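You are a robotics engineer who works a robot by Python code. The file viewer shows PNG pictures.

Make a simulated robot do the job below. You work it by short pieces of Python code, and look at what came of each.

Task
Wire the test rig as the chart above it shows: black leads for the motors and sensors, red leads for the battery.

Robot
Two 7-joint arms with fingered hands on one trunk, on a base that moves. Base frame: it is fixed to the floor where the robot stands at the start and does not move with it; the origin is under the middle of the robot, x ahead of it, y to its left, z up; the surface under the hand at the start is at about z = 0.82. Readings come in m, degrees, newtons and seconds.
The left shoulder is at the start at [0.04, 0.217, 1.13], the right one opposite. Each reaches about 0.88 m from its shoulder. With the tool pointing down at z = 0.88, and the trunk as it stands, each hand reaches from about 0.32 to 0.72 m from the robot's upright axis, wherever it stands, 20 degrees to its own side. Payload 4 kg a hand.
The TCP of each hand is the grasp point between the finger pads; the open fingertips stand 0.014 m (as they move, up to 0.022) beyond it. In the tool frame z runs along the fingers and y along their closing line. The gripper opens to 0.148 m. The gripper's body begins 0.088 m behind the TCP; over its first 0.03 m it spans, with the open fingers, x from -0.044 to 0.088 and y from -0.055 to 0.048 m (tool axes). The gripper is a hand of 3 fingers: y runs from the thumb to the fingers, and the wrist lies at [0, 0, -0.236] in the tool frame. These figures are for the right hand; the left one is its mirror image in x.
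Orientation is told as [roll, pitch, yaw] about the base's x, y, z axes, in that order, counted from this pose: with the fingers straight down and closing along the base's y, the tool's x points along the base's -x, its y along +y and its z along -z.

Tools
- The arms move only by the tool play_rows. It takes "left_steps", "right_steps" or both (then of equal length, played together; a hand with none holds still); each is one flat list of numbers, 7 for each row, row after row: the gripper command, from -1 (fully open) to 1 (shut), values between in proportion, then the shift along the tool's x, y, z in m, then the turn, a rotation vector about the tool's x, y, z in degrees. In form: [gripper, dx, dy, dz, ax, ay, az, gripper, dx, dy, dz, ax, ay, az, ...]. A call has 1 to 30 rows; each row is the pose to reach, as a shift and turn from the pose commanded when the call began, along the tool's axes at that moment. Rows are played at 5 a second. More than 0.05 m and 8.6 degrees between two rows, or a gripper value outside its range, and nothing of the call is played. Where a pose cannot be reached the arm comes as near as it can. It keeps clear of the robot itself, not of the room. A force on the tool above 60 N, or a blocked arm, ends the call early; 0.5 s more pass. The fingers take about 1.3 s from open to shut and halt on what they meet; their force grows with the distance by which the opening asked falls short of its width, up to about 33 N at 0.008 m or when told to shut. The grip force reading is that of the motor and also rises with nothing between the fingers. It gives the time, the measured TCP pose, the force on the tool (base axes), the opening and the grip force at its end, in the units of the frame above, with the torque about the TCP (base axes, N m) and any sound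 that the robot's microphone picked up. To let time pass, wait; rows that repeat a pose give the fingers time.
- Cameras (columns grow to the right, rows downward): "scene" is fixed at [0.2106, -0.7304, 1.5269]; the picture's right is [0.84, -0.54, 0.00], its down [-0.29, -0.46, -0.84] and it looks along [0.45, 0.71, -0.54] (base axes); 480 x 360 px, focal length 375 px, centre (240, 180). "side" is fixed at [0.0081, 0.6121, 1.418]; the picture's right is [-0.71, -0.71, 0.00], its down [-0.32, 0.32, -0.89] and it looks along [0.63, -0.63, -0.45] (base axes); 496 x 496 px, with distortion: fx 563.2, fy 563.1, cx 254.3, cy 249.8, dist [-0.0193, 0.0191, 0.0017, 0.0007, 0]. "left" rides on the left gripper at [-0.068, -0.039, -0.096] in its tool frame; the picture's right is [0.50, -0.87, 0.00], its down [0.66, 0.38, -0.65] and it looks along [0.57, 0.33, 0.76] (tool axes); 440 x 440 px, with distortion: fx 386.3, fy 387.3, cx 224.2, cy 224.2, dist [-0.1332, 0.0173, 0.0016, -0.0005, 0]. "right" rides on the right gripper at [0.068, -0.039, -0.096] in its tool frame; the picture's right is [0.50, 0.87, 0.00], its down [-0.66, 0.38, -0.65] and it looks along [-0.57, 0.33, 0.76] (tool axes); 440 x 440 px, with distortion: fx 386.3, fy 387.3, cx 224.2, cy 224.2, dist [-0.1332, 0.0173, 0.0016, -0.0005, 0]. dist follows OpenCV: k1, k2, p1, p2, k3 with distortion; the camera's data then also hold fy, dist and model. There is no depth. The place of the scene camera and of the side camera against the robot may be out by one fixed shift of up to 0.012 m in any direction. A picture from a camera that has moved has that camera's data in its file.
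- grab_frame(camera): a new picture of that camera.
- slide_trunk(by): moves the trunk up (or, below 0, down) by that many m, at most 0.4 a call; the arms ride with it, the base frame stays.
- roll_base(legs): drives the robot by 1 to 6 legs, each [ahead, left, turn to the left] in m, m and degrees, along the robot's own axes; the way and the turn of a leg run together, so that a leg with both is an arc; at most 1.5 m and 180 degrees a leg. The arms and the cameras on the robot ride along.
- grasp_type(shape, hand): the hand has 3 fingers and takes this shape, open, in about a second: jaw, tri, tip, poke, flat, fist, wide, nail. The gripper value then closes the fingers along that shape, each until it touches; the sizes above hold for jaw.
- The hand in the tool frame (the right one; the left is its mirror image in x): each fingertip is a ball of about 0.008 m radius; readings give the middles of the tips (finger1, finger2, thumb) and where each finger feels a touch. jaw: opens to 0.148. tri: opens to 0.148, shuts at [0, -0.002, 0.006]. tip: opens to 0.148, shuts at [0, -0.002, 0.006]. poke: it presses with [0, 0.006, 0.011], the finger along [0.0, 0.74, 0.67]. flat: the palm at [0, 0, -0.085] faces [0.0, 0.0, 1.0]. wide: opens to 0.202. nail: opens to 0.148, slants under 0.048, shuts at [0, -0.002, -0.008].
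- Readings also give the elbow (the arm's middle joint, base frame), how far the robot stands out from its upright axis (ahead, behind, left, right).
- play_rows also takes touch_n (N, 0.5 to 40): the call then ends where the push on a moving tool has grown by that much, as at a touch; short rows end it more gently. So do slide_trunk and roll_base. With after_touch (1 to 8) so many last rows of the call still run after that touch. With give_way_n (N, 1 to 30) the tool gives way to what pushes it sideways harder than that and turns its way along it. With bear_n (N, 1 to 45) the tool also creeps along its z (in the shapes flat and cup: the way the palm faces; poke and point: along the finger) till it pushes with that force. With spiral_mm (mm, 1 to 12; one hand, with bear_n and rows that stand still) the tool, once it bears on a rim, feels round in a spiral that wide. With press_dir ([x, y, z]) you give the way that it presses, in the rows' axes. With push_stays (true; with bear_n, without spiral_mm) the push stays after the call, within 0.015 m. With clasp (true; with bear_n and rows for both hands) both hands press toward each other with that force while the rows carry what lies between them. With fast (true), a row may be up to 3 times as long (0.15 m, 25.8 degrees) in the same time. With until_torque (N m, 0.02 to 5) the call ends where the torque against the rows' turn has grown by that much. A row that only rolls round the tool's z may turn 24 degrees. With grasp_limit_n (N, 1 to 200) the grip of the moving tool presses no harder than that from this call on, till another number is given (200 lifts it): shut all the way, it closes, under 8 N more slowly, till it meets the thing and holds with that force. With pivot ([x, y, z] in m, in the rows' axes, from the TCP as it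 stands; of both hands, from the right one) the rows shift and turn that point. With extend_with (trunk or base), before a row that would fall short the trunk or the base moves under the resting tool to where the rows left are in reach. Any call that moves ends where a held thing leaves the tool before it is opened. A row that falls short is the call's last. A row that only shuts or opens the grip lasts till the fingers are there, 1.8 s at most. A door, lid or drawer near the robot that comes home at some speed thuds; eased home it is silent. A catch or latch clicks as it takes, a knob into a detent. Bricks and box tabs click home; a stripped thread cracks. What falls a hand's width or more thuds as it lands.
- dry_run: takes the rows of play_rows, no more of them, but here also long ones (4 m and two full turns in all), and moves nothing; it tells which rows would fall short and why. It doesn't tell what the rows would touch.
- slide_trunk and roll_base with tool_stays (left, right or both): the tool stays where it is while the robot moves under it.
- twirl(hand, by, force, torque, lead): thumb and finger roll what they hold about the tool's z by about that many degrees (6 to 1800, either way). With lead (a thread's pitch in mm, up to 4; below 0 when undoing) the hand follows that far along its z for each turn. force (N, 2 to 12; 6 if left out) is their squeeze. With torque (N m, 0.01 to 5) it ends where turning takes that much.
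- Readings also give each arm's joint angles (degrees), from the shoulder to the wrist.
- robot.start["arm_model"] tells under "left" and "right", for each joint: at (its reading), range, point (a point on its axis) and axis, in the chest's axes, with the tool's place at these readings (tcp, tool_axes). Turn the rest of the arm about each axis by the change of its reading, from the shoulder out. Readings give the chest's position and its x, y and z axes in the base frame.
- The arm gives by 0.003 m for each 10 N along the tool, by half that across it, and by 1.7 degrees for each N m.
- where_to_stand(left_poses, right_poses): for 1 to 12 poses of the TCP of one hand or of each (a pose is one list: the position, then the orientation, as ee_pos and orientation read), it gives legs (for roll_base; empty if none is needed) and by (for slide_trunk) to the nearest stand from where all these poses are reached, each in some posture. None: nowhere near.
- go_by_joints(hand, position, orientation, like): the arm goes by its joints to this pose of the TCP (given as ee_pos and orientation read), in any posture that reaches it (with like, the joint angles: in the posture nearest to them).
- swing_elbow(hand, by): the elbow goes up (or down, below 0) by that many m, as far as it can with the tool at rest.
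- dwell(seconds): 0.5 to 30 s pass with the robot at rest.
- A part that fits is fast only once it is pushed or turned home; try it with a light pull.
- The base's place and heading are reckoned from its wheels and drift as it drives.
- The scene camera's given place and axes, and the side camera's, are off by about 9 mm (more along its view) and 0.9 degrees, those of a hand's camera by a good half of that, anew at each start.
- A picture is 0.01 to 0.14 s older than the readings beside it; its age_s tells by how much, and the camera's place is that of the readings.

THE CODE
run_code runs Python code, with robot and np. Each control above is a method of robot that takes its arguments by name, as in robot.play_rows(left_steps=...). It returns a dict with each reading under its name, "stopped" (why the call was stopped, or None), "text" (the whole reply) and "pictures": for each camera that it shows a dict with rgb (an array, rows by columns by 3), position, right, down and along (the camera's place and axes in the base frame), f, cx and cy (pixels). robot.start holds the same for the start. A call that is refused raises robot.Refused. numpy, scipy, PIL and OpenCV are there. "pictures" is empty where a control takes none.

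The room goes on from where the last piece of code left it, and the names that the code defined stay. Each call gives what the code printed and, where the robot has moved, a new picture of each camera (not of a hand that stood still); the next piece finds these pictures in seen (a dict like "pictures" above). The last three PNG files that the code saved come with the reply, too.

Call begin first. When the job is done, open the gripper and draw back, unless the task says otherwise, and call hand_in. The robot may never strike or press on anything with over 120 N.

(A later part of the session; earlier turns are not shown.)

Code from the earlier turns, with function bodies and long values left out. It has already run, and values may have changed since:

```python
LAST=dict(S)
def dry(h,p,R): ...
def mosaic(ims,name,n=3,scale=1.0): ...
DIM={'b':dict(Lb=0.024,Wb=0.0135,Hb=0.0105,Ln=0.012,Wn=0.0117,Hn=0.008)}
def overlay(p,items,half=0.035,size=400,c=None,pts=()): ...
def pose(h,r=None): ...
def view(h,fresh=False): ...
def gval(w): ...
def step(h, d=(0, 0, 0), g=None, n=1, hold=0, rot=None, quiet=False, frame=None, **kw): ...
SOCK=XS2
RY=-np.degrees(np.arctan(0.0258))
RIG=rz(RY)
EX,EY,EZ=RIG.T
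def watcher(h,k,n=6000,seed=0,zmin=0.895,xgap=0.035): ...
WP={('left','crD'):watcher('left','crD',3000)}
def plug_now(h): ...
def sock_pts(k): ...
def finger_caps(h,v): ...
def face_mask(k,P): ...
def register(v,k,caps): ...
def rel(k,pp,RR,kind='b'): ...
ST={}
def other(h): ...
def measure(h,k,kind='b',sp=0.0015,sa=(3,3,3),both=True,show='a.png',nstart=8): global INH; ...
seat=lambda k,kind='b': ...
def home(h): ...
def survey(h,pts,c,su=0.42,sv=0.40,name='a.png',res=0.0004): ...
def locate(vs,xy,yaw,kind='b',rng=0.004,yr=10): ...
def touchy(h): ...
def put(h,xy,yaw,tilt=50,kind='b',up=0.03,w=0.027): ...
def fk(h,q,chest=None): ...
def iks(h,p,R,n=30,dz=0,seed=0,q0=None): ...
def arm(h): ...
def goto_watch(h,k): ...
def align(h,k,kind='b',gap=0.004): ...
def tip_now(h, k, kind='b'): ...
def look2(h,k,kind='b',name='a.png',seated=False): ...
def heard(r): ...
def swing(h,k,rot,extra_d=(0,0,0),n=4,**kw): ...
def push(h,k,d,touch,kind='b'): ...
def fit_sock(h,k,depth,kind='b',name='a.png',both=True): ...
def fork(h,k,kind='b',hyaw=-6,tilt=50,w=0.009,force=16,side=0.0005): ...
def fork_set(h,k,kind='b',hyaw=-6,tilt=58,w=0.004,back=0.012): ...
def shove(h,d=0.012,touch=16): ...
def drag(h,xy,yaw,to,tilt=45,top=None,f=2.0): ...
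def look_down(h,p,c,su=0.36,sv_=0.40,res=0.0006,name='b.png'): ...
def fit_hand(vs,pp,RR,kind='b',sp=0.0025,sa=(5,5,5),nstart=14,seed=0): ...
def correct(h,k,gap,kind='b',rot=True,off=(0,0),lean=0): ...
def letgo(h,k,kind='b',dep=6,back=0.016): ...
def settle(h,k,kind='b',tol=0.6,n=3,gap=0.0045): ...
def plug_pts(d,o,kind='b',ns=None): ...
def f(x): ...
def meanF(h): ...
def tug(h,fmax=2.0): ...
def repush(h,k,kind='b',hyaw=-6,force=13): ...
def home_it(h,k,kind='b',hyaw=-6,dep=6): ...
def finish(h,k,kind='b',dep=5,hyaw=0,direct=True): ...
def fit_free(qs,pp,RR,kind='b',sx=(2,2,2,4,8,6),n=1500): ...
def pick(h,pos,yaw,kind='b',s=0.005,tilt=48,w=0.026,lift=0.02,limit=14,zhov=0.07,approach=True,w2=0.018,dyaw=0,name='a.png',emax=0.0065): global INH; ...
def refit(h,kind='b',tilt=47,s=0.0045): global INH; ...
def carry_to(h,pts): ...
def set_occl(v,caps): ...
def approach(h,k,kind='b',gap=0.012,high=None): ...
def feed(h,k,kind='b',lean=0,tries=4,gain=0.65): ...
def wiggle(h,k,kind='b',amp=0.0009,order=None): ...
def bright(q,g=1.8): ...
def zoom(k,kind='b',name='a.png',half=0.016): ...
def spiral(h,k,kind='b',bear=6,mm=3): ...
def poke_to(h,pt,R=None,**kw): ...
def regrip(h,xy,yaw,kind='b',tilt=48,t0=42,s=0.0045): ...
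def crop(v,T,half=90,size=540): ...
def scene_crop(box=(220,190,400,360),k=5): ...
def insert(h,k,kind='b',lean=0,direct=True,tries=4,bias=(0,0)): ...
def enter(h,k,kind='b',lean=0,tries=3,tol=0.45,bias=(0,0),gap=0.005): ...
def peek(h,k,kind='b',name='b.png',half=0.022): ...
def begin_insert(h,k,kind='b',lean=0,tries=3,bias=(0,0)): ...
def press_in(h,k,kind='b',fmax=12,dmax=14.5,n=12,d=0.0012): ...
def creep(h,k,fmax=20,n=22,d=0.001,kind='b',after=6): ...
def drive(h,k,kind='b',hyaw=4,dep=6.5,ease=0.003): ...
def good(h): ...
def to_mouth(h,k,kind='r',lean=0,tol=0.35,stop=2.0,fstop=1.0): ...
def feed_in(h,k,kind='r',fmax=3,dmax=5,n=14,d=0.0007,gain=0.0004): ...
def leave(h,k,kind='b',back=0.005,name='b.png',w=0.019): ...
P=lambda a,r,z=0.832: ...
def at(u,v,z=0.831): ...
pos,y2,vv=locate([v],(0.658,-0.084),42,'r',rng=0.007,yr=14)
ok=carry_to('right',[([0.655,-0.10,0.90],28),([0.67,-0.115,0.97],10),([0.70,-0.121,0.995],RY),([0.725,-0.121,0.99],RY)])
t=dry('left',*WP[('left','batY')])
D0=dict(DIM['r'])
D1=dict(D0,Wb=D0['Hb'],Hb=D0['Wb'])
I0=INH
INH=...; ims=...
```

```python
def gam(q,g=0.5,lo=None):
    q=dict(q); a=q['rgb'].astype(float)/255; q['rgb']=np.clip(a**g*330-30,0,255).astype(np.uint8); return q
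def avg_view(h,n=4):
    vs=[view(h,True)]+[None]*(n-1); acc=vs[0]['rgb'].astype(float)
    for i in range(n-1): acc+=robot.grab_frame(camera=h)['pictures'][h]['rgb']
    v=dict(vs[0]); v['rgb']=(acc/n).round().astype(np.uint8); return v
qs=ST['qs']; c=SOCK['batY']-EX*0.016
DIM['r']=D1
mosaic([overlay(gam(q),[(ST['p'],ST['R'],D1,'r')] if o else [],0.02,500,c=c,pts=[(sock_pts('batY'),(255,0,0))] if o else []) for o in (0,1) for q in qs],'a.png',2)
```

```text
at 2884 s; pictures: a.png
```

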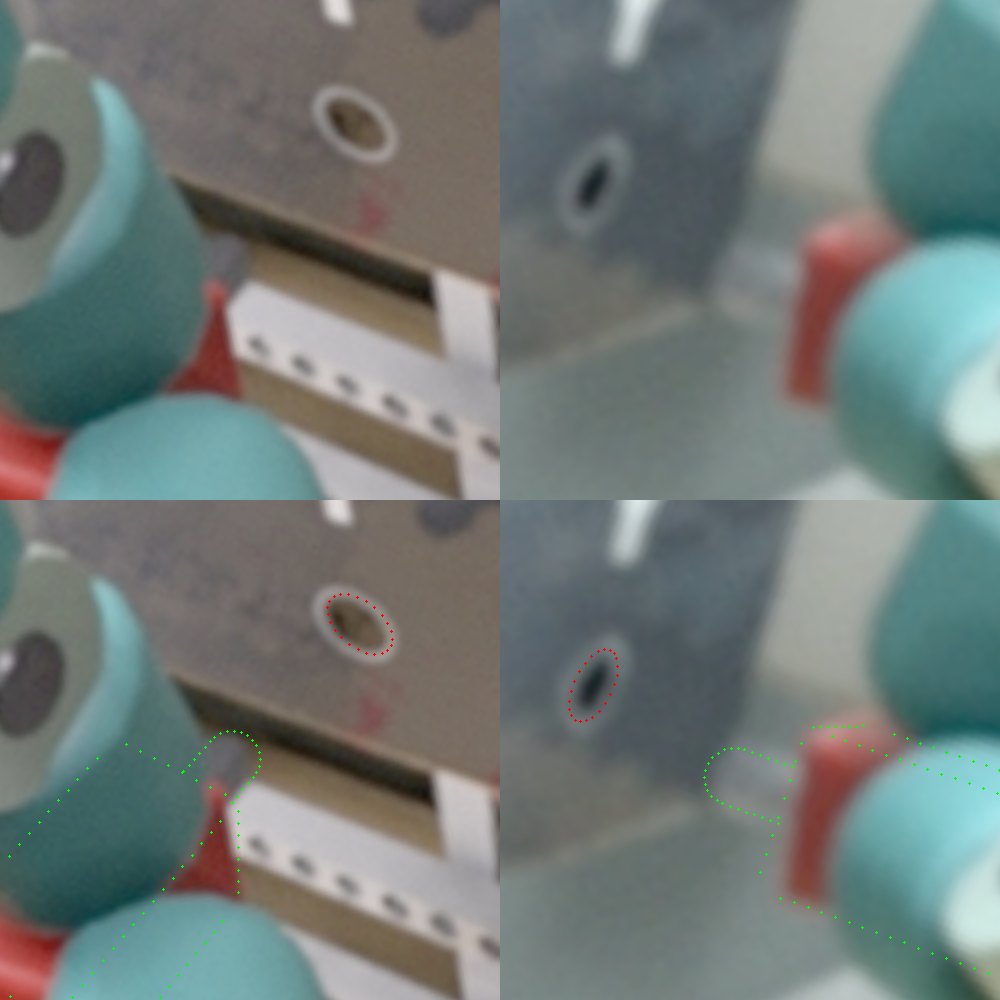

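```python
import inspect
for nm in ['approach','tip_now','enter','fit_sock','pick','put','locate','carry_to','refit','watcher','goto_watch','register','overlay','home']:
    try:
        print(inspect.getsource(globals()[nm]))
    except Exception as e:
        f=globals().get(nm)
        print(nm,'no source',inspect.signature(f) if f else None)
print(DIM,D0,D1)
h='right';k='batY'
vs=[view(h),view(other(h),True)]; caps=finger_caps(h,vs[0]); qs=[register(v,k,caps) for v in vs]; q=qs[0]
it=(q['tp']+q['tR']@INH[0],q['tR']@INH[1],DIM['r'],'r'); c=SOCK[k]-EX*0.012
mosaic([overlay(gam(v),[it] if o else [],0.03,480,c=c,pts=[(sock_pts(k),(255,0,0))] if o else []) for o in (0,1) for v in qs],'b.png',2)
print(tip_now(h,k,'r'))
```

```text
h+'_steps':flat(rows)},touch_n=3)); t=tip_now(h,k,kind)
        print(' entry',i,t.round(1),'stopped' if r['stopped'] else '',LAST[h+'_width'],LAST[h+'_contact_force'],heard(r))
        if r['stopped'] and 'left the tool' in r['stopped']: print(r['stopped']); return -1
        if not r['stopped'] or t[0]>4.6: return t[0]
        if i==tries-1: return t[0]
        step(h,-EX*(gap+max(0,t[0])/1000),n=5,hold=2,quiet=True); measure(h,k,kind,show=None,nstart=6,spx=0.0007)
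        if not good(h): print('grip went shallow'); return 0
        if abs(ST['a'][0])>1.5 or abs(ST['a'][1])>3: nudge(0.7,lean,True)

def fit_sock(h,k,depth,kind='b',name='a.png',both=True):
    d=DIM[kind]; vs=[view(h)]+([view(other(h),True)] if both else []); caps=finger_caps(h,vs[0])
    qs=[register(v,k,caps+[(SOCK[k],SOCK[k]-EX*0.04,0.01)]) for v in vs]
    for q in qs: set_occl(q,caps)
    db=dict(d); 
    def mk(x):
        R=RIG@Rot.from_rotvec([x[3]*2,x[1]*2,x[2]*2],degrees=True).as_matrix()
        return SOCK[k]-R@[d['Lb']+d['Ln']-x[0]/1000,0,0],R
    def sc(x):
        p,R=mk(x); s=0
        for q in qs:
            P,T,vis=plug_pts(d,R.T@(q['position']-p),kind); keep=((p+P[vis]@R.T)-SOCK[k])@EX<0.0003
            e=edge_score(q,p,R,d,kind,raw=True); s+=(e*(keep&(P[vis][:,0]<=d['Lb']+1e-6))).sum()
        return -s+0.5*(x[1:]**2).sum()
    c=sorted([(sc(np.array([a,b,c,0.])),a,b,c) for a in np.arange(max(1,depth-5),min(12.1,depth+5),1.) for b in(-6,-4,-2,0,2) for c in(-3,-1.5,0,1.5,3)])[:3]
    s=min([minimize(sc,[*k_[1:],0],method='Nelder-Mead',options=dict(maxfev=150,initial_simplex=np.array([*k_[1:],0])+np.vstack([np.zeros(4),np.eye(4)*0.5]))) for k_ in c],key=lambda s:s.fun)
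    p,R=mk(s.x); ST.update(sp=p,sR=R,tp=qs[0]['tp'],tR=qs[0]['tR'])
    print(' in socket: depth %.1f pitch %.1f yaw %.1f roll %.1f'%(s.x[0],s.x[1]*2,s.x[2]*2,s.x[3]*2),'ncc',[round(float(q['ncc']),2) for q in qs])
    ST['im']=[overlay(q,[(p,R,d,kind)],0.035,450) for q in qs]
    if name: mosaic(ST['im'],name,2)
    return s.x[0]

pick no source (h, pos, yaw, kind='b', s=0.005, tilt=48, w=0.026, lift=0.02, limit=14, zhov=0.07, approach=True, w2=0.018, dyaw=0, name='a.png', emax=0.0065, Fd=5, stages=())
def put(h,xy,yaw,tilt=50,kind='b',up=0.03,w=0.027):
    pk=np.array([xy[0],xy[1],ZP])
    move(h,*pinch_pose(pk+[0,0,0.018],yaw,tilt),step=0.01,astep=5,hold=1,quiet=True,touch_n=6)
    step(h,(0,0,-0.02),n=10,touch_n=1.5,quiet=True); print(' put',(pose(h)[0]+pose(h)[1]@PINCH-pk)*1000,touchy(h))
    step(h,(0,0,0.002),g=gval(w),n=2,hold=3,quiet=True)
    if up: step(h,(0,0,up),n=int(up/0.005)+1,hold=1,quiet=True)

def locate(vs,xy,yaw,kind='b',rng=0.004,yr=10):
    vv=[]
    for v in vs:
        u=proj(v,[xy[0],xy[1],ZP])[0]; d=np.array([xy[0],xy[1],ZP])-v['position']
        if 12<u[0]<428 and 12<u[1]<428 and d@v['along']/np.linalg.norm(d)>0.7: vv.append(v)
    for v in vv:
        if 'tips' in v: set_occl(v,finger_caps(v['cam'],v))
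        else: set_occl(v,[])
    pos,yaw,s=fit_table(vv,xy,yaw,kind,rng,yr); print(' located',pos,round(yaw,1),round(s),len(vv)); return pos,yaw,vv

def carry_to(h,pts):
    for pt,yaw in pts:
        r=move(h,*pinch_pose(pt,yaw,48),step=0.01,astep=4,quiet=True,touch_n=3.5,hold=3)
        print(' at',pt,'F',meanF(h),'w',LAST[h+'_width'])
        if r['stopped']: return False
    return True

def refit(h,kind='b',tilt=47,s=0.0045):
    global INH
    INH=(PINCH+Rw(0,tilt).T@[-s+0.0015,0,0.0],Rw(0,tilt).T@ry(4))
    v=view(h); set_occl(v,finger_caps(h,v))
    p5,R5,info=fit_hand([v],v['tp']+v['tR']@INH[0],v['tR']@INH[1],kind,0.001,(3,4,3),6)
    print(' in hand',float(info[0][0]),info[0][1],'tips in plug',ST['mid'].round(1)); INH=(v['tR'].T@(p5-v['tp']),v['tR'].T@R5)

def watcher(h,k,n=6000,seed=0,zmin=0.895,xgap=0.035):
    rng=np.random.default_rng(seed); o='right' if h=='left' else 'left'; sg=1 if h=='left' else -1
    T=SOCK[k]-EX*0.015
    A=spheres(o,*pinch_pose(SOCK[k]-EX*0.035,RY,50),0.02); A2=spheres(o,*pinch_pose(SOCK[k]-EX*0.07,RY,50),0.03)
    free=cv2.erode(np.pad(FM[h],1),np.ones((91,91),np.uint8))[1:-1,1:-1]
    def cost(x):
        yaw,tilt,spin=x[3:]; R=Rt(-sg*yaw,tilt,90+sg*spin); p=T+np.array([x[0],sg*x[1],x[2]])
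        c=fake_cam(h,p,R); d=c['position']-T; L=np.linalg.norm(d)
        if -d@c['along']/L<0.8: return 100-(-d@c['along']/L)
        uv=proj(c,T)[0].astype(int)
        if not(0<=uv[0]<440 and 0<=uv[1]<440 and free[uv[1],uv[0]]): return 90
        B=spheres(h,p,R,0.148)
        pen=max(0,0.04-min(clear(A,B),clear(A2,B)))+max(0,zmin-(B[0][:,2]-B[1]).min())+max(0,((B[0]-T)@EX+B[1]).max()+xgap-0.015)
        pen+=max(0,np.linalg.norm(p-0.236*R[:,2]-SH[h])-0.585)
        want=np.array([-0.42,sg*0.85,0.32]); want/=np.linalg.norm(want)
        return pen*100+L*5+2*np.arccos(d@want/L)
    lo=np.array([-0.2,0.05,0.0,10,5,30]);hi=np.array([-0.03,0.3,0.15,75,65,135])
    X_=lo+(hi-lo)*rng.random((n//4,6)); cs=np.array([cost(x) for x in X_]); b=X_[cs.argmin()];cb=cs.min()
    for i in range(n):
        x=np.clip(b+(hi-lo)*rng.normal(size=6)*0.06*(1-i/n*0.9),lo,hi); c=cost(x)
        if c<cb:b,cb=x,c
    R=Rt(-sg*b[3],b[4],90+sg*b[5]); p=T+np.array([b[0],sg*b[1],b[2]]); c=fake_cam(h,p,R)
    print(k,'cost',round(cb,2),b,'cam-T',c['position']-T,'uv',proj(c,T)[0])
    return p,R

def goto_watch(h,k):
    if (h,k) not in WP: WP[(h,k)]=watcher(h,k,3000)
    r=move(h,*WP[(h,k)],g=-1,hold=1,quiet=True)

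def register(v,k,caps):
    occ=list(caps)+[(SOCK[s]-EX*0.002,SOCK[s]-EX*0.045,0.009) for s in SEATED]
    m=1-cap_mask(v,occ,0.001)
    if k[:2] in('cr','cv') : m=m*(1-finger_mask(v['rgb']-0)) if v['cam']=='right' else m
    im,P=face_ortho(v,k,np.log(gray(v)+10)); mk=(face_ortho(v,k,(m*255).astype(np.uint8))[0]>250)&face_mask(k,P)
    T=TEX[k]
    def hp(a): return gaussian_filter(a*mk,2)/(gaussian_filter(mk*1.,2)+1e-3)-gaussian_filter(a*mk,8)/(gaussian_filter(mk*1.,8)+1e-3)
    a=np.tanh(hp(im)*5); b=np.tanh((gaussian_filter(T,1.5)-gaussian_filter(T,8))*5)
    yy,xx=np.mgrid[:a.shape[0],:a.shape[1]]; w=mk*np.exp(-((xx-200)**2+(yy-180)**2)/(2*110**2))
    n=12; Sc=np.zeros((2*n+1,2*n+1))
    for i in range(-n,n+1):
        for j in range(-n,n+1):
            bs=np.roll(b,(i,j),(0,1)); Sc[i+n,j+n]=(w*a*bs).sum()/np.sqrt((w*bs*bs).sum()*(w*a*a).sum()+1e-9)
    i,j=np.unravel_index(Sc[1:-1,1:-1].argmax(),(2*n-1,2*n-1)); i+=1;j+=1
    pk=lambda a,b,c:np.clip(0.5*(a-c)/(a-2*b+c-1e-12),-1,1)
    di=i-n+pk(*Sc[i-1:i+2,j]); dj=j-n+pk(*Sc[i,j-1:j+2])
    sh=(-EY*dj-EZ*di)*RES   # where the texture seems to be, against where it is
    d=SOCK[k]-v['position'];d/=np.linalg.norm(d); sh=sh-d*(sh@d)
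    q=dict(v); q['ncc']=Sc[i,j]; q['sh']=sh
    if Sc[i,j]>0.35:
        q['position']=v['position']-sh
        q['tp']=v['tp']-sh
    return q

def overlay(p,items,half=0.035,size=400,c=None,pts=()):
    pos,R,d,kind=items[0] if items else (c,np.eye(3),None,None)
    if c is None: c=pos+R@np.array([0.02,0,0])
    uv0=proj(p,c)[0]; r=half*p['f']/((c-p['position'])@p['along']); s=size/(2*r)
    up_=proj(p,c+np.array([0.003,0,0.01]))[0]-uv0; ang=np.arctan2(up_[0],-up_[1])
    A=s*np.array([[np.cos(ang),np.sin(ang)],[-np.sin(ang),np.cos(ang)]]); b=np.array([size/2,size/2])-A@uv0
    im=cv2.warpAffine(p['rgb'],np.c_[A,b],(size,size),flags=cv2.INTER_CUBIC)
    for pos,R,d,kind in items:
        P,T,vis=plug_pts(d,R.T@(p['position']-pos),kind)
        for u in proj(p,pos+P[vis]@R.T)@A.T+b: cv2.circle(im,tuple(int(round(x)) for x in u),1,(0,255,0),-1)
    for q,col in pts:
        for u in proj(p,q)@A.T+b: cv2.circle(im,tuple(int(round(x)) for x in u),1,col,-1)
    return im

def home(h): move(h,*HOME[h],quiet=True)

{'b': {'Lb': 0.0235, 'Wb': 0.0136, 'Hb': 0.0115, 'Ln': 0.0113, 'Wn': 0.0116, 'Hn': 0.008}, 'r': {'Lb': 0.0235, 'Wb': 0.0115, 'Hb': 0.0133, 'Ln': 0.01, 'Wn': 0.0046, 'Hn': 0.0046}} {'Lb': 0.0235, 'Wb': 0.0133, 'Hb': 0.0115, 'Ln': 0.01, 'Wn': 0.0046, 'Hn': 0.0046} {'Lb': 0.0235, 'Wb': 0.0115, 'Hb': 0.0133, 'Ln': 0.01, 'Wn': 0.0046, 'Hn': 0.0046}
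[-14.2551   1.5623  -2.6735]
at 2884 s; pictures: b.png
```

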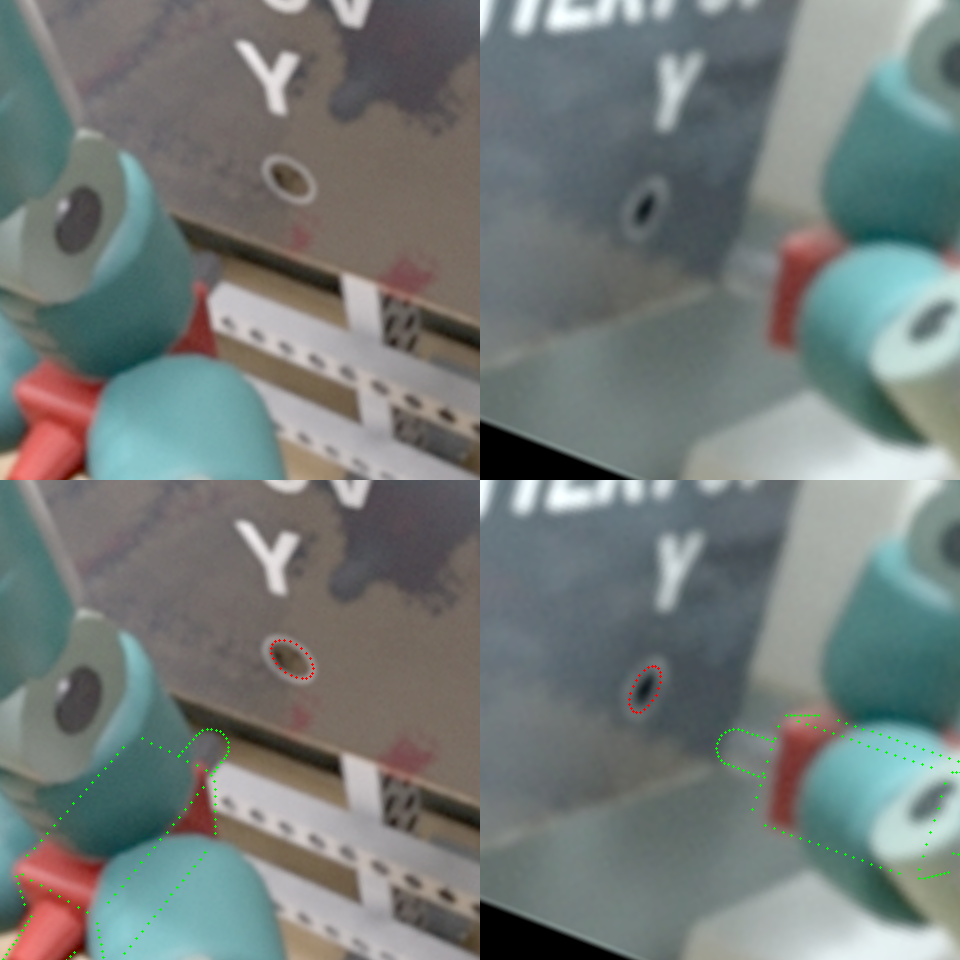

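```python
def eye(h,k,kind='r',half=0.02,name='b.png',cx=0.008):
    vs=[view(h),view(other(h),True)]; caps=finger_caps(h,vs[0]); qs=[register(v,k,caps) for v in vs]; q=qs[0]
    it=(q['tp']+q['tR']@INH[0],q['tR']@INH[1],DIM[kind],kind); c=SOCK[k]-EX*cx
    mosaic([overlay(gam(v),[it] if o else [],half,480,c=c,pts=[(sock_pts(k),(255,0,0))] if o else []) for o in (0,1) for v in qs],name,2)
    print([round(float(q['ncc']),2) for q in qs]); return qs
correct(h,k,0.0065,'r',rot=False); print(meanF(h))
measure(h,k,'r',show=None,spx=0.0004)
qs=eye(h,k); print(tip_now(h,k,'r'),good(h))
```

```text
[-0.3   0.26 -0.14]
 ncc [0.77, 0.82] sh [[0.8, -0.9, 0.1], [0.0, -0.1, 0.2]] fit [(496.1, [0.0, 0.6, -1.1, 0.1, 1.9, 1.1]), (496.1, [0.0, 0.6, -1.1, -0.1, 2.1, 1.2])]
 tip [-7.09  1.99 -0.51] ang [10.   3.8  2.9] tips in plug [4.8 0.5 4.2]
[0.77, 0.79]
[-6.6117  1.1904 -1.4289] True
at 2885 s; pictures: scene, right, side, b.png
```

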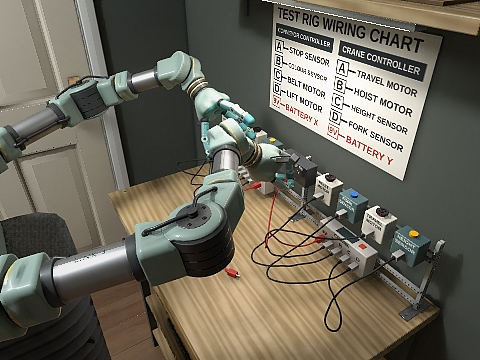

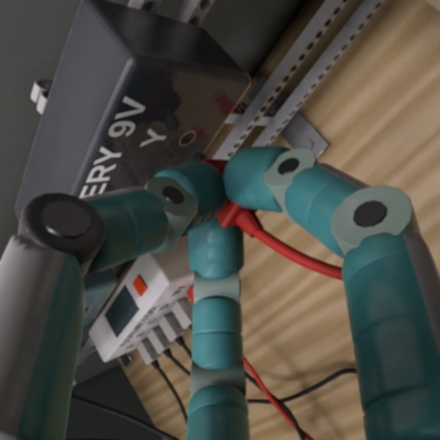

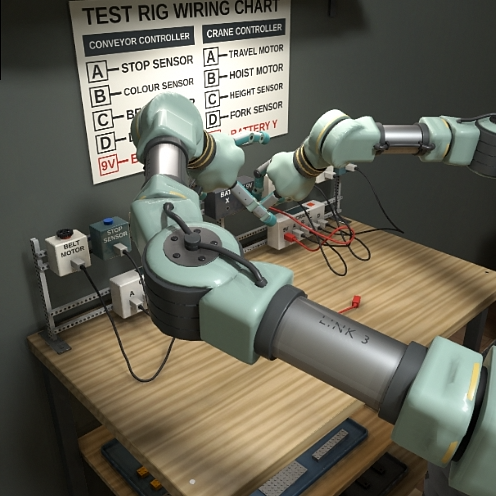

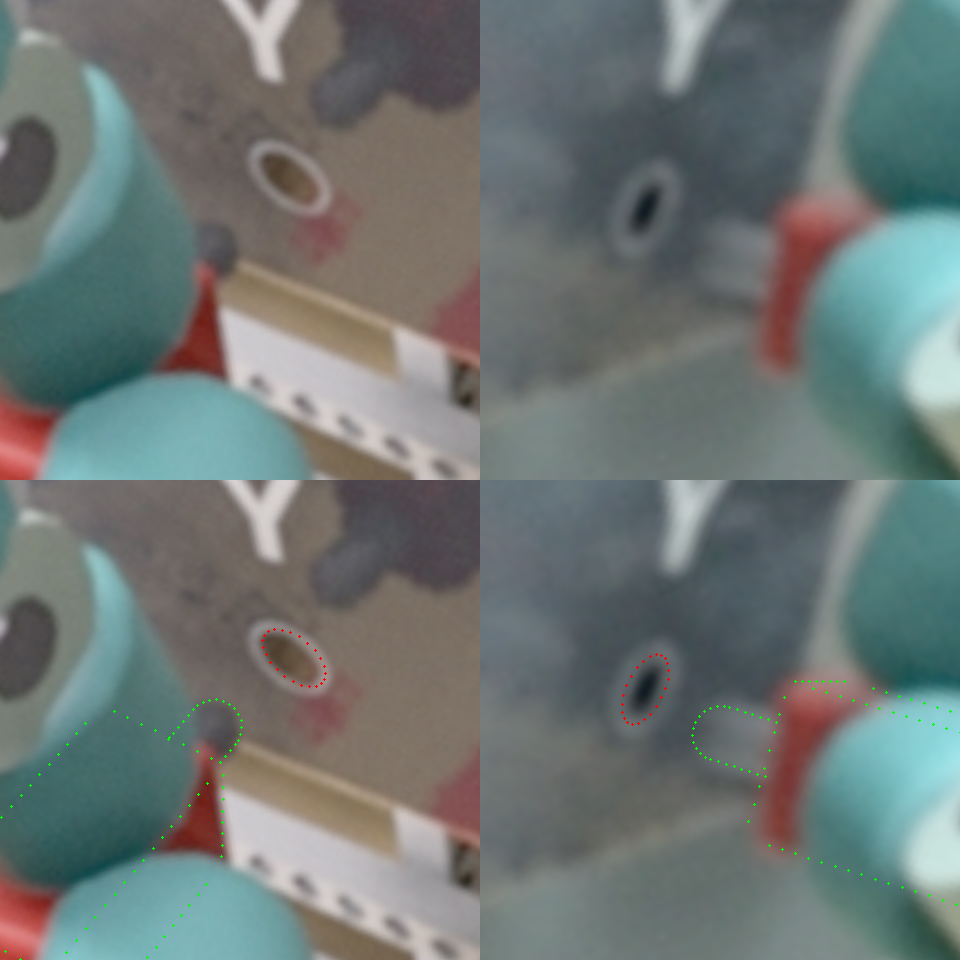

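```python
kind='r'
def ms(): measure(h,k,kind,sp=0.0007,sa=(2,2,2),show=None,nstart=5,spx=0.0002)
for j in range(7):
    e=ST['e'].copy()-np.array([0,0.2,0])
    if e[0]>-2.4 and max(abs(e[1:]))<0.35*(1 if j<4 else 1.5): break
    dx=np.clip(-1.6-e[0],-2,2.0)
    step(h,(EX*dx-0.6*(EY*e[1]+EZ*e[2]))/1000,n=3,hold=2,quiet=True); ms(); print(meanF(h))
qs=eye(h,k,half=0.016,cx=0.005); print(tip_now(h,k,'r'),good(h))
```

```text
ncc [0.79, 0.81] sh [[-0.3, 0.0, -0.2], [0.1, 0.0, 0.1]] fit [(491.2, [0.0, 0.0, 0.0, -0.0, -0.1, -0.0]), (491.1, [0.0, 0.0, 0.0, -0.1, 0.0, 0.1])]
 tip [-6.02  0.89 -0.32] ang [10.   3.7  2.9] tips in plug [4.7 0.5 4.3]
[0.06 0.21 0.4 ]
 ncc [0.78, 0.81] sh [[0.3, 0.2, 0.4], [0.0, -0.0, 0.1]] fit [(494.1, [-0.0, -0.0, 0.3, -0.1, 0.0, 0.2]), (494.1, [-0.0, -0.0, 0.2, -0.2, 0.2, 0.2])]
 tip [-4.83  0.1   0.38] ang [10.   3.7  3.1] tips in plug [4.8 0.6 4. ]
[-0.03  0.65 -0.21]
 ncc [0.76, 0.81] sh [[-0.0, 0.3, 0.2], [0.0, -0.0, 0.1]] fit [(489.8, [0.0, -0.3, 0.9, 0.8, -1.8, -0.7]), (489.7, [0.0, -0.3, 0.9, 0.8, -1.8, -0.7])]
 tip [-2.51  0.24  0.71] ang [10.7  1.9  2.3] tips in plug [4.9 0.6 3.8]
[-0.68  0.1  -0.52]
 ncc [0.76, 0.83] sh [[-0.1, 0.1, 0.0], [0.0, -0.0, 0.1]] fit [(491.2, [-0.1, -0.1, -0.2, 0.3, 0.1, -0.3]), (491.2, [-0.1, -0.1, -0.2, 0.1, 0.1, -0.2])]
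 tip [-1.    0.18  0.05] ang [10.9  2.1  1.9] tips in plug [4.9 0.7 3.9]
[-0.47 -0.08 -0.01]
[0.71, 0.76]
[-0.2777  0.0356 -1.0507] True
at 2889 s; pictures: scene, right, side, b.png
```

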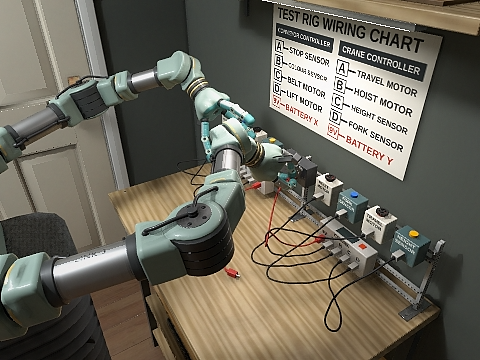

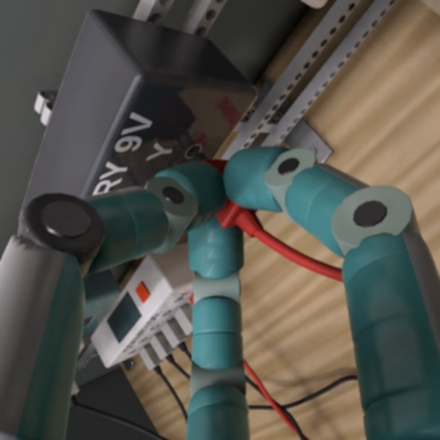

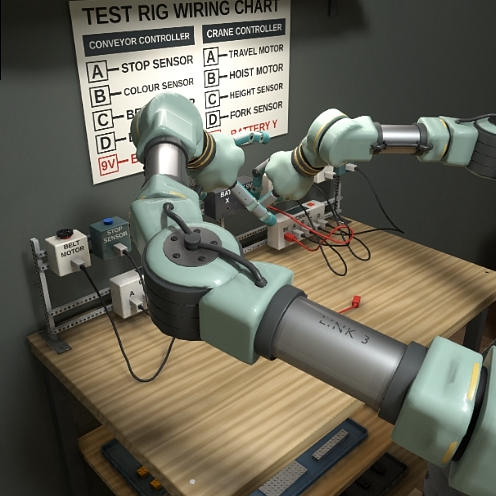

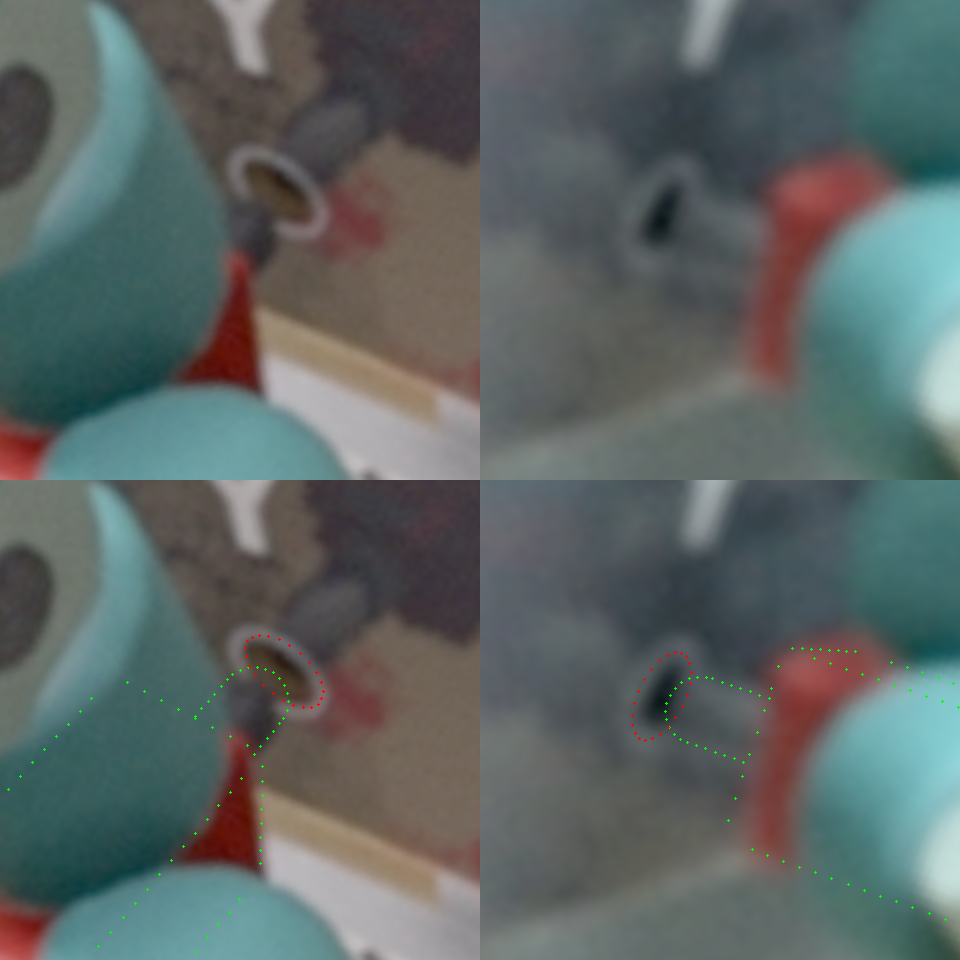

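```python
ST['off']=ST['tp']-(pose(h)[0]+np.array(LAST[h+'_ee_pos']))/2
F0=RIG.T@meanF(h)
for i in range(9):
    r=step(h,EX*0.0007,n=1,hold=4,quiet=True); F=RIG.T@meanF(h); t=tip_now(h,k,kind); print('  F',F.round(1),'tip',t.round(1),LAST[h+'_width'])
    if r['stopped'] or F[0]<-1.2 or t[0]>3.5: break
qs=eye(h,k,half=0.016,cx=0.005); print(tip_now(h,k,'r'),good(h))
```

```text
F [-0.   0.2 -0.1] tip [-1.1  0.3  0.1] 0.0063
  F [ 0.   0.1 -0.2] tip [-0.5  0.5  1.1] 0.0063
  F [ 0.1  0.1 -0. ] tip [ 0.8 -0.5  0.4] 0.0063
  F [-1.1 -0.2  0.3] tip [1.6 0.  1. ] 0.0063
  F [-1.2  0.   0. ] tip [1.6 0.  1. ] 0.0063
[0.7, 0.66]
[1.5728 0.0272 1.0304] True
at 2895 s; pictures: scene, side, b.png
```

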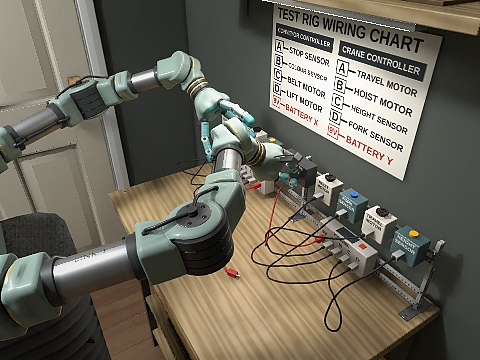

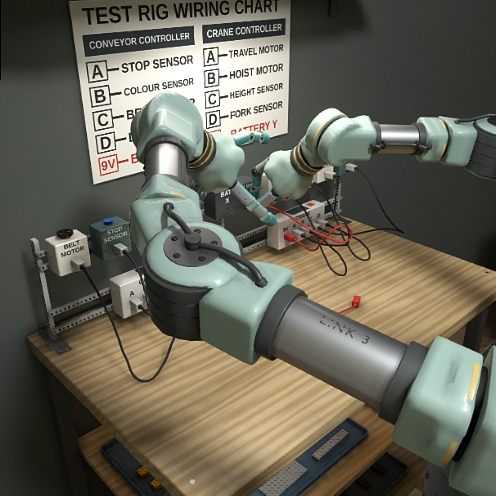

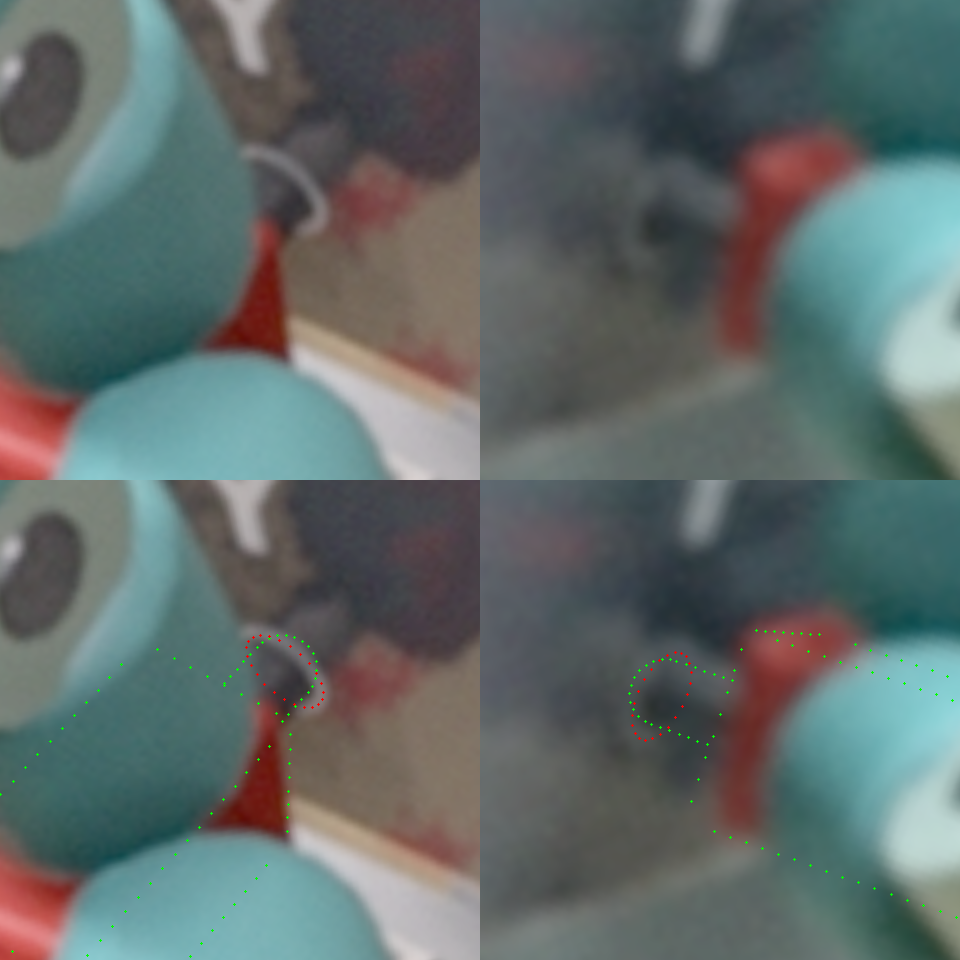

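```python
step(h,-EZ*0.0005,n=1,hold=4,quiet=True); print(RIG.T@meanF(h),tip_now(h,k,kind))
feed_in(h,k,fmax=3,dmax=7,n=9)
qs=eye(h,k,half=0.016,cx=0.005); print(tip_now(h,k,'r'),good(h))
```

```text
[-1.6889 -0.4537  0.3   ] [1.5728 0.0272 0.9804]
  F [-2.   0.3  0.5] tip [ 2.3 -0.1  0.9] 0.0063 gap 0.0113 []
  F [-2.1 -0.1  0.6] tip [ 2.3 -0.1  0.9] 0.0063 gap 0.0113 []
  F [-2.6 -0.5  0.6] tip [ 2.5 -0.4  0.4] 0.0063 gap 0.0121 []
  F [-3.7 -1.1  0.4] tip [ 2.7 -0.6  1.4] 0.0063 gap 0.0121 []
[0.65, 0.68]
[ 2.709  -0.5863  1.4393] True
at 2900 s; pictures: scene, side, b.png
```

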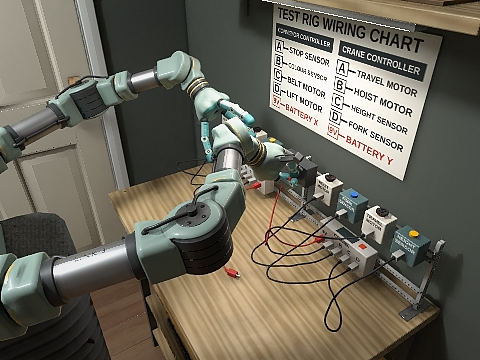

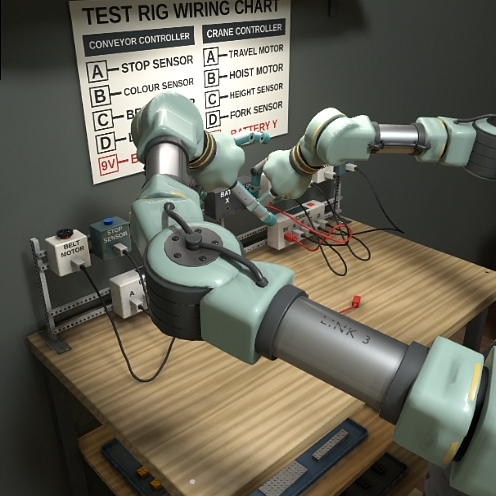

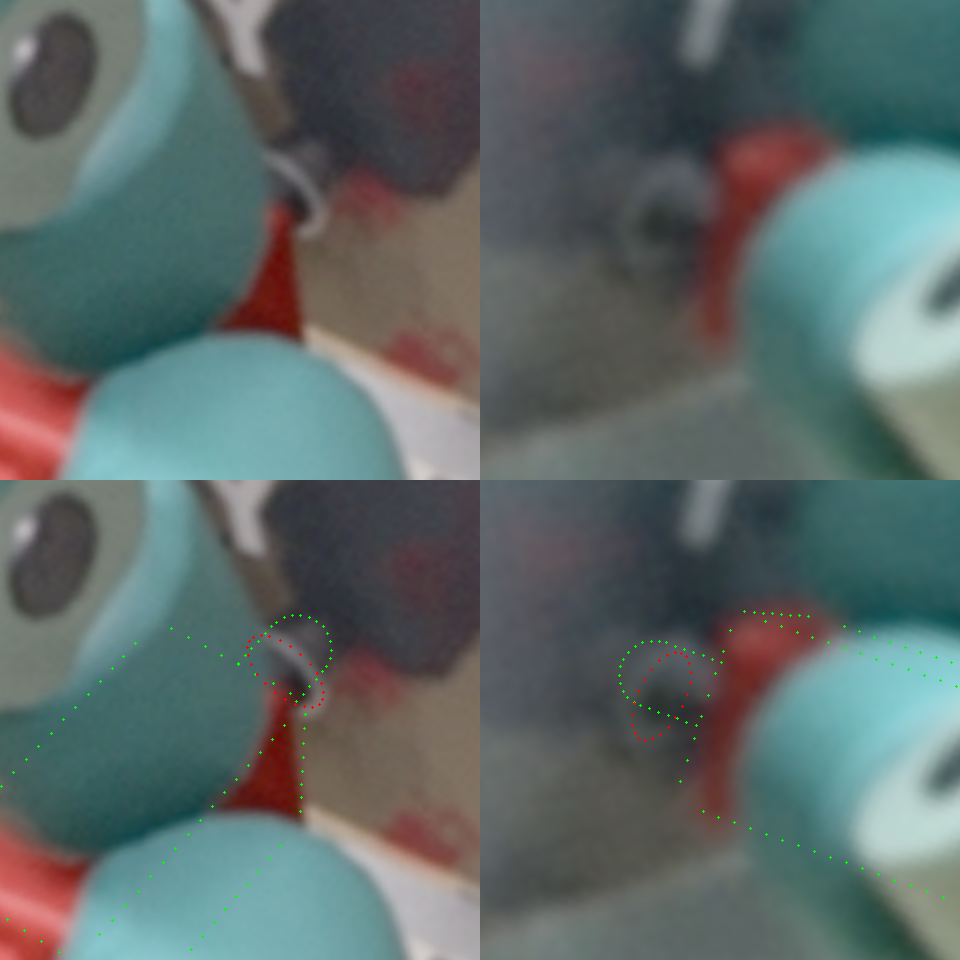

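```python
INH0=(INH[0].copy(),INH[1].copy())
measure(h,k,'r',sp=0.001,sa=(3,3,3),show='a.png',nstart=8,spx=0.0006)
print(LAST['right_fingertips'],touchy(h),RIG.T@meanF(h))
```

```text
ncc [0.74, 0.8] sh [[-0.3, 0.8, 0.3], [1.3, 0.7, 0.2]] fit [(488.3, [-0.1, -0.4, -0.1, -0.6, -0.1, -0.8]), (488.2, [-0.1, -0.4, -0.1, -0.6, -0.2, -0.8])]
 tip [ 3.44 -0.71  0.79] ang [10.4  2.1  1.2] tips in plug [3.8 1.  3.8]
[[0.0105, 0.0051, 0.0051], [-0.013, 0.0067, 0.0047], [0.0002, -0.0062, 0.0039]] right_touch: [[0.006, 0.0052, 0.0051], [-0.0067, 0.005, 0.0058], [0.0001, -0.0009, 0.007]] [-3.6619 -1.1348  0.42  ]
at 2900 s; pictures: a.png
```

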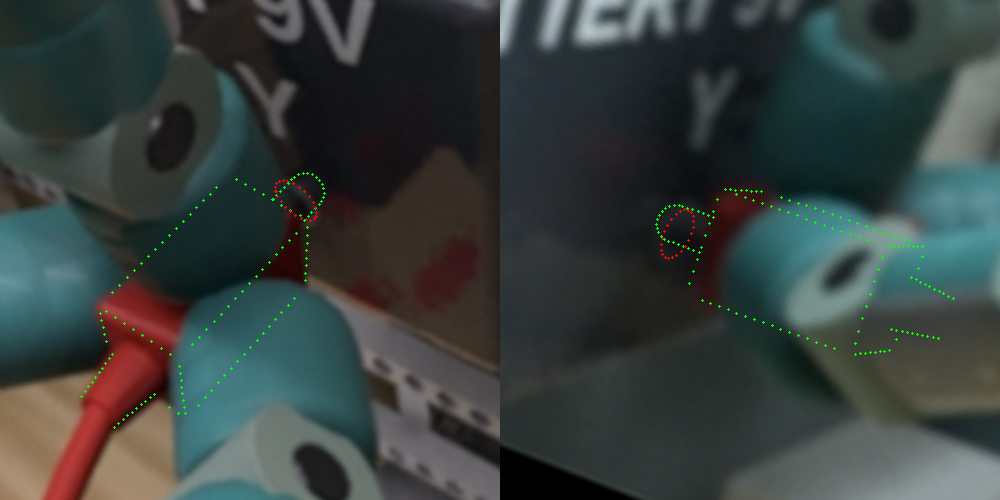

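```python
ST['off']=ST['tp']-(pose(h)[0]+np.array(LAST[h+'_ee_pos']))/2
step(h,-EZ*0.0003-EY*0.0002,n=1,hold=4,quiet=True); print(RIG.T@meanF(h),tip_now(h,k,kind))
feed_in(h,k,fmax=5,dmax=8,n=7)
print(LAST['right_fingertips'])
qs=eye(h,k,half=0.022,cx=0.008); print(tip_now(h,k,'r'),good(h))
```

```text
[-4.0732 -0.7053  0.99  ] [ 3.4925 -0.7127  0.7931]
  F [-3.7 -1.   0.8] tip [ 3.5 -0.7  0.8] 0.0063 gap 0.0121 []
  F [-5.3 -0.7  1. ] tip [ 3.8 -0.9  1. ] 0.0063 gap 0.0107 []
[[0.0105, 0.0051, 0.0051], [-0.013, 0.0067, 0.0047], [-0.0005, -0.0048, 0.0042]]
[0.62, 0.68]
[ 3.8259 -0.8592  0.9894] True
at 2904 s; pictures: scene, side, b.png
```

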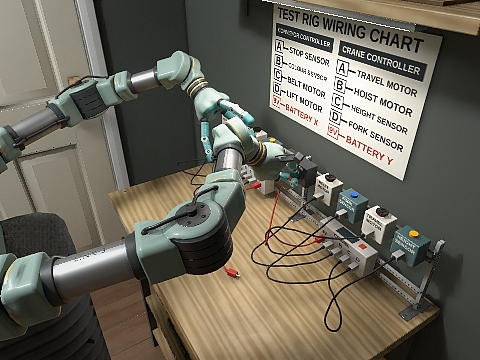

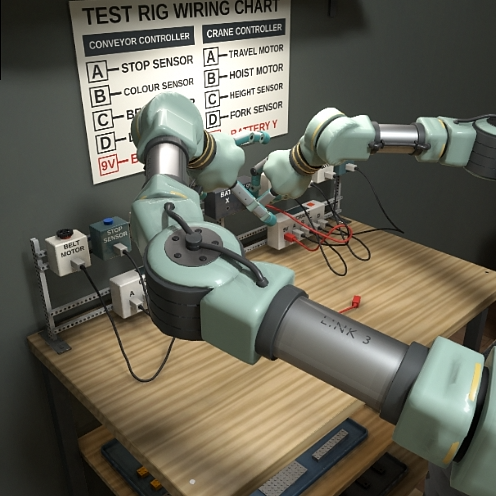

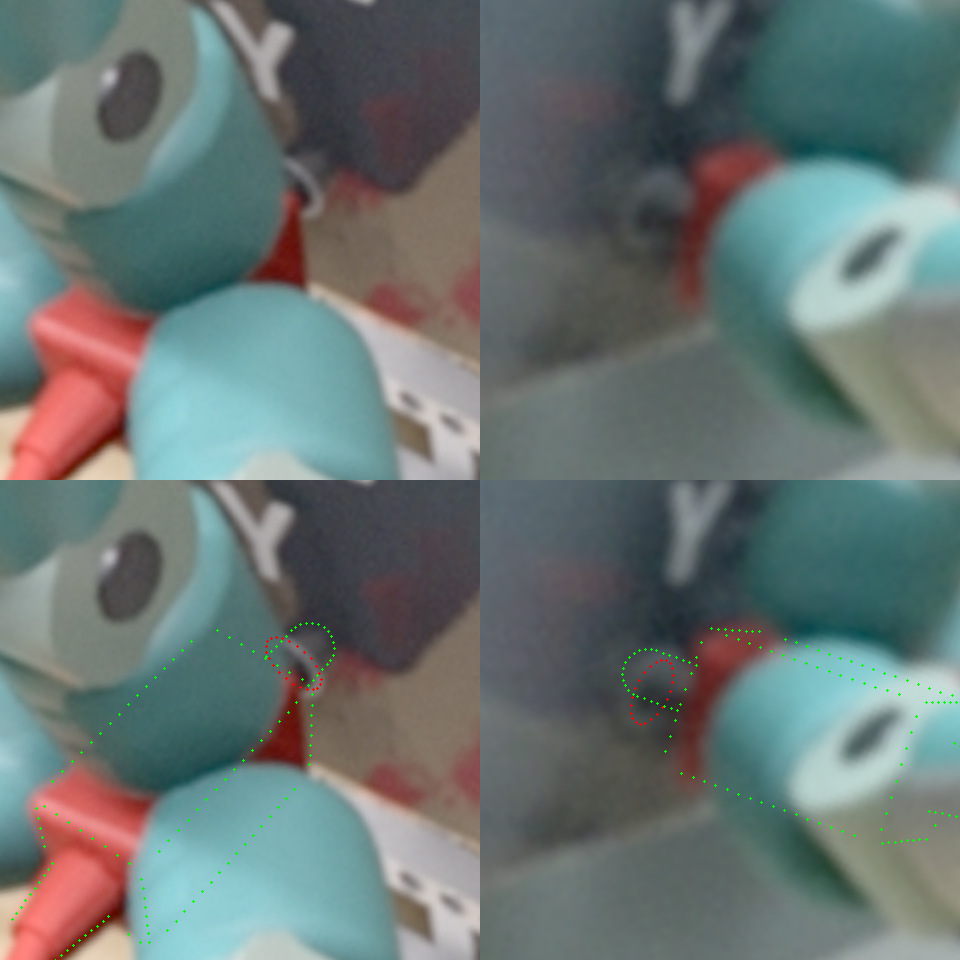

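```python
def press2(h,k,kind,fmax=8,dmax=14,n=8,d=0.001):
    sn=False
    for i in range(n):
        r=step(h,EX*d,n=2,hold=3,quiet=True); F=RIG.T@meanF(h); t=tip_now(h,k,kind); T=LAST[h+'_fingertips']; sn|=bool(heard(r))
        gap=(T[0][1]+T[1][1])/2-T[2][1]
        print('  F',F.round(1),'tip',t.round(1),LAST[h+'_width'],'gap',round(gap,4),T,heard(r))
        if r['stopped']: print(r['stopped']); break
        if F[0]<-fmax or t[0]>dmax or gap<0.0085 or (sn and F[0]<-8): break
    return sn
sn=press2(h,k,kind,fmax=8)
measure(h,k,'r',sp=0.001,sa=(3,3,3),show=None,nstart=8,spx=0.0008)
qs=eye(h,k,half=0.022,cx=0.008); print(tip_now(h,k,'r'),good(h))
```

```text
F [-6.7 -0.9  1. ] tip [ 5.1 -0.5  1.3] 0.0063 gap 0.0107 [[0.0105, 0.0051, 0.0051], [-0.013, 0.0067, 0.0047], [-0.0005, -0.0048, 0.0042]] []
  F [-9.  -0.9  1.1] tip [ 5.7 -1.1  1.1] 0.0063 gap 0.0113 [[0.0118, 0.0064, 0.006], [-0.013, 0.0067, 0.0047], [-0.0005, -0.0048, 0.0042]] []
 ncc [0.71, 0.86] sh [[0.5, -1.2, -0.5], [-0.1, 0.2, -0.6]] fit [(504.0, [-0.7, 0.1, -0.5, -0.1, 0.5, 0.6]), (504.0, [-0.7, 0.1, -0.5, 0.2, 0.5, 0.6])]
 tip [4.82 0.25 1.  ] ang [10.5  2.6  1.9] tips in plug [4.4 0.4 3.5]
[0.58, 0.74]
[ 4.9745 -0.9     0.5587] True
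at 2906 s; pictures: scene, side, b.png
```

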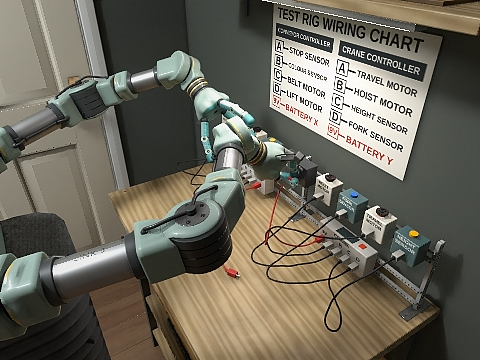

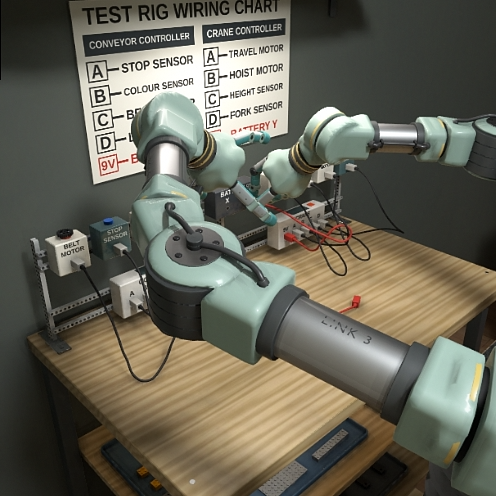

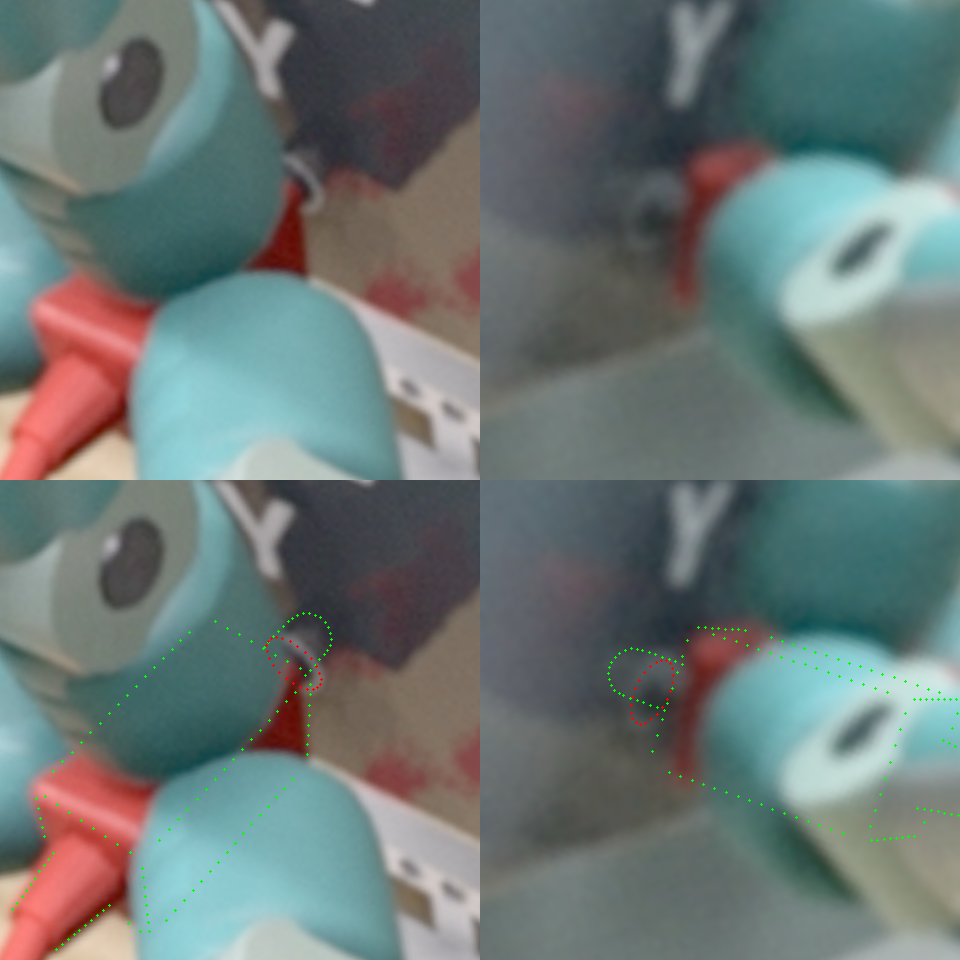

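```python
for i in range(2):
    r=step(h,EY*0.0004-EZ*0.0005,n=1,hold=4,quiet=True); print((RIG.T@meanF(h)).round(1),tip_now(h,k,kind).round(1),LAST[h+'_fingertips'],heard(r))
measure(h,k,'r',sp=0.001,sa=(3,3,3),show=None,nstart=8,spx=0.0008)
qs=eye(h,k,half=0.022,cx=0.008); print(tip_now(h,k,'r'),good(h))
```

```text
[-8.6 -0.8  1. ] [ 5.2 -0.7  0.3] [[0.0117, 0.006, 0.0053], [-0.013, 0.0067, 0.0047], [-0.0005, -0.0048, 0.0042]] []
[-8.5 -1.2  1.4] [4.8 0.5 0.7] [[0.0117, 0.006, 0.0053], [-0.013, 0.0067, 0.0047], [-0.0005, -0.0048, 0.0042]] []
 ncc [0.7, 0.85] sh [[0.3, -0.2, 0.1], [-0.1, 0.1, -0.5]] fit [(517.9, [-0.1, 0.2, -0.3, -0.7, -0.2, 0.1]), (517.8, [-0.1, 0.2, -0.3, -0.7, -0.2, 0.1])]
 tip [4.09 0.13 1.03] ang [9.7 2.4 1.9] tips in plug [4.4 0.3 4.2]
[0.6, 0.73]
[4.6551 0.7261 0.4918] True
at 2908 s; pictures: scene, side, b.png
```

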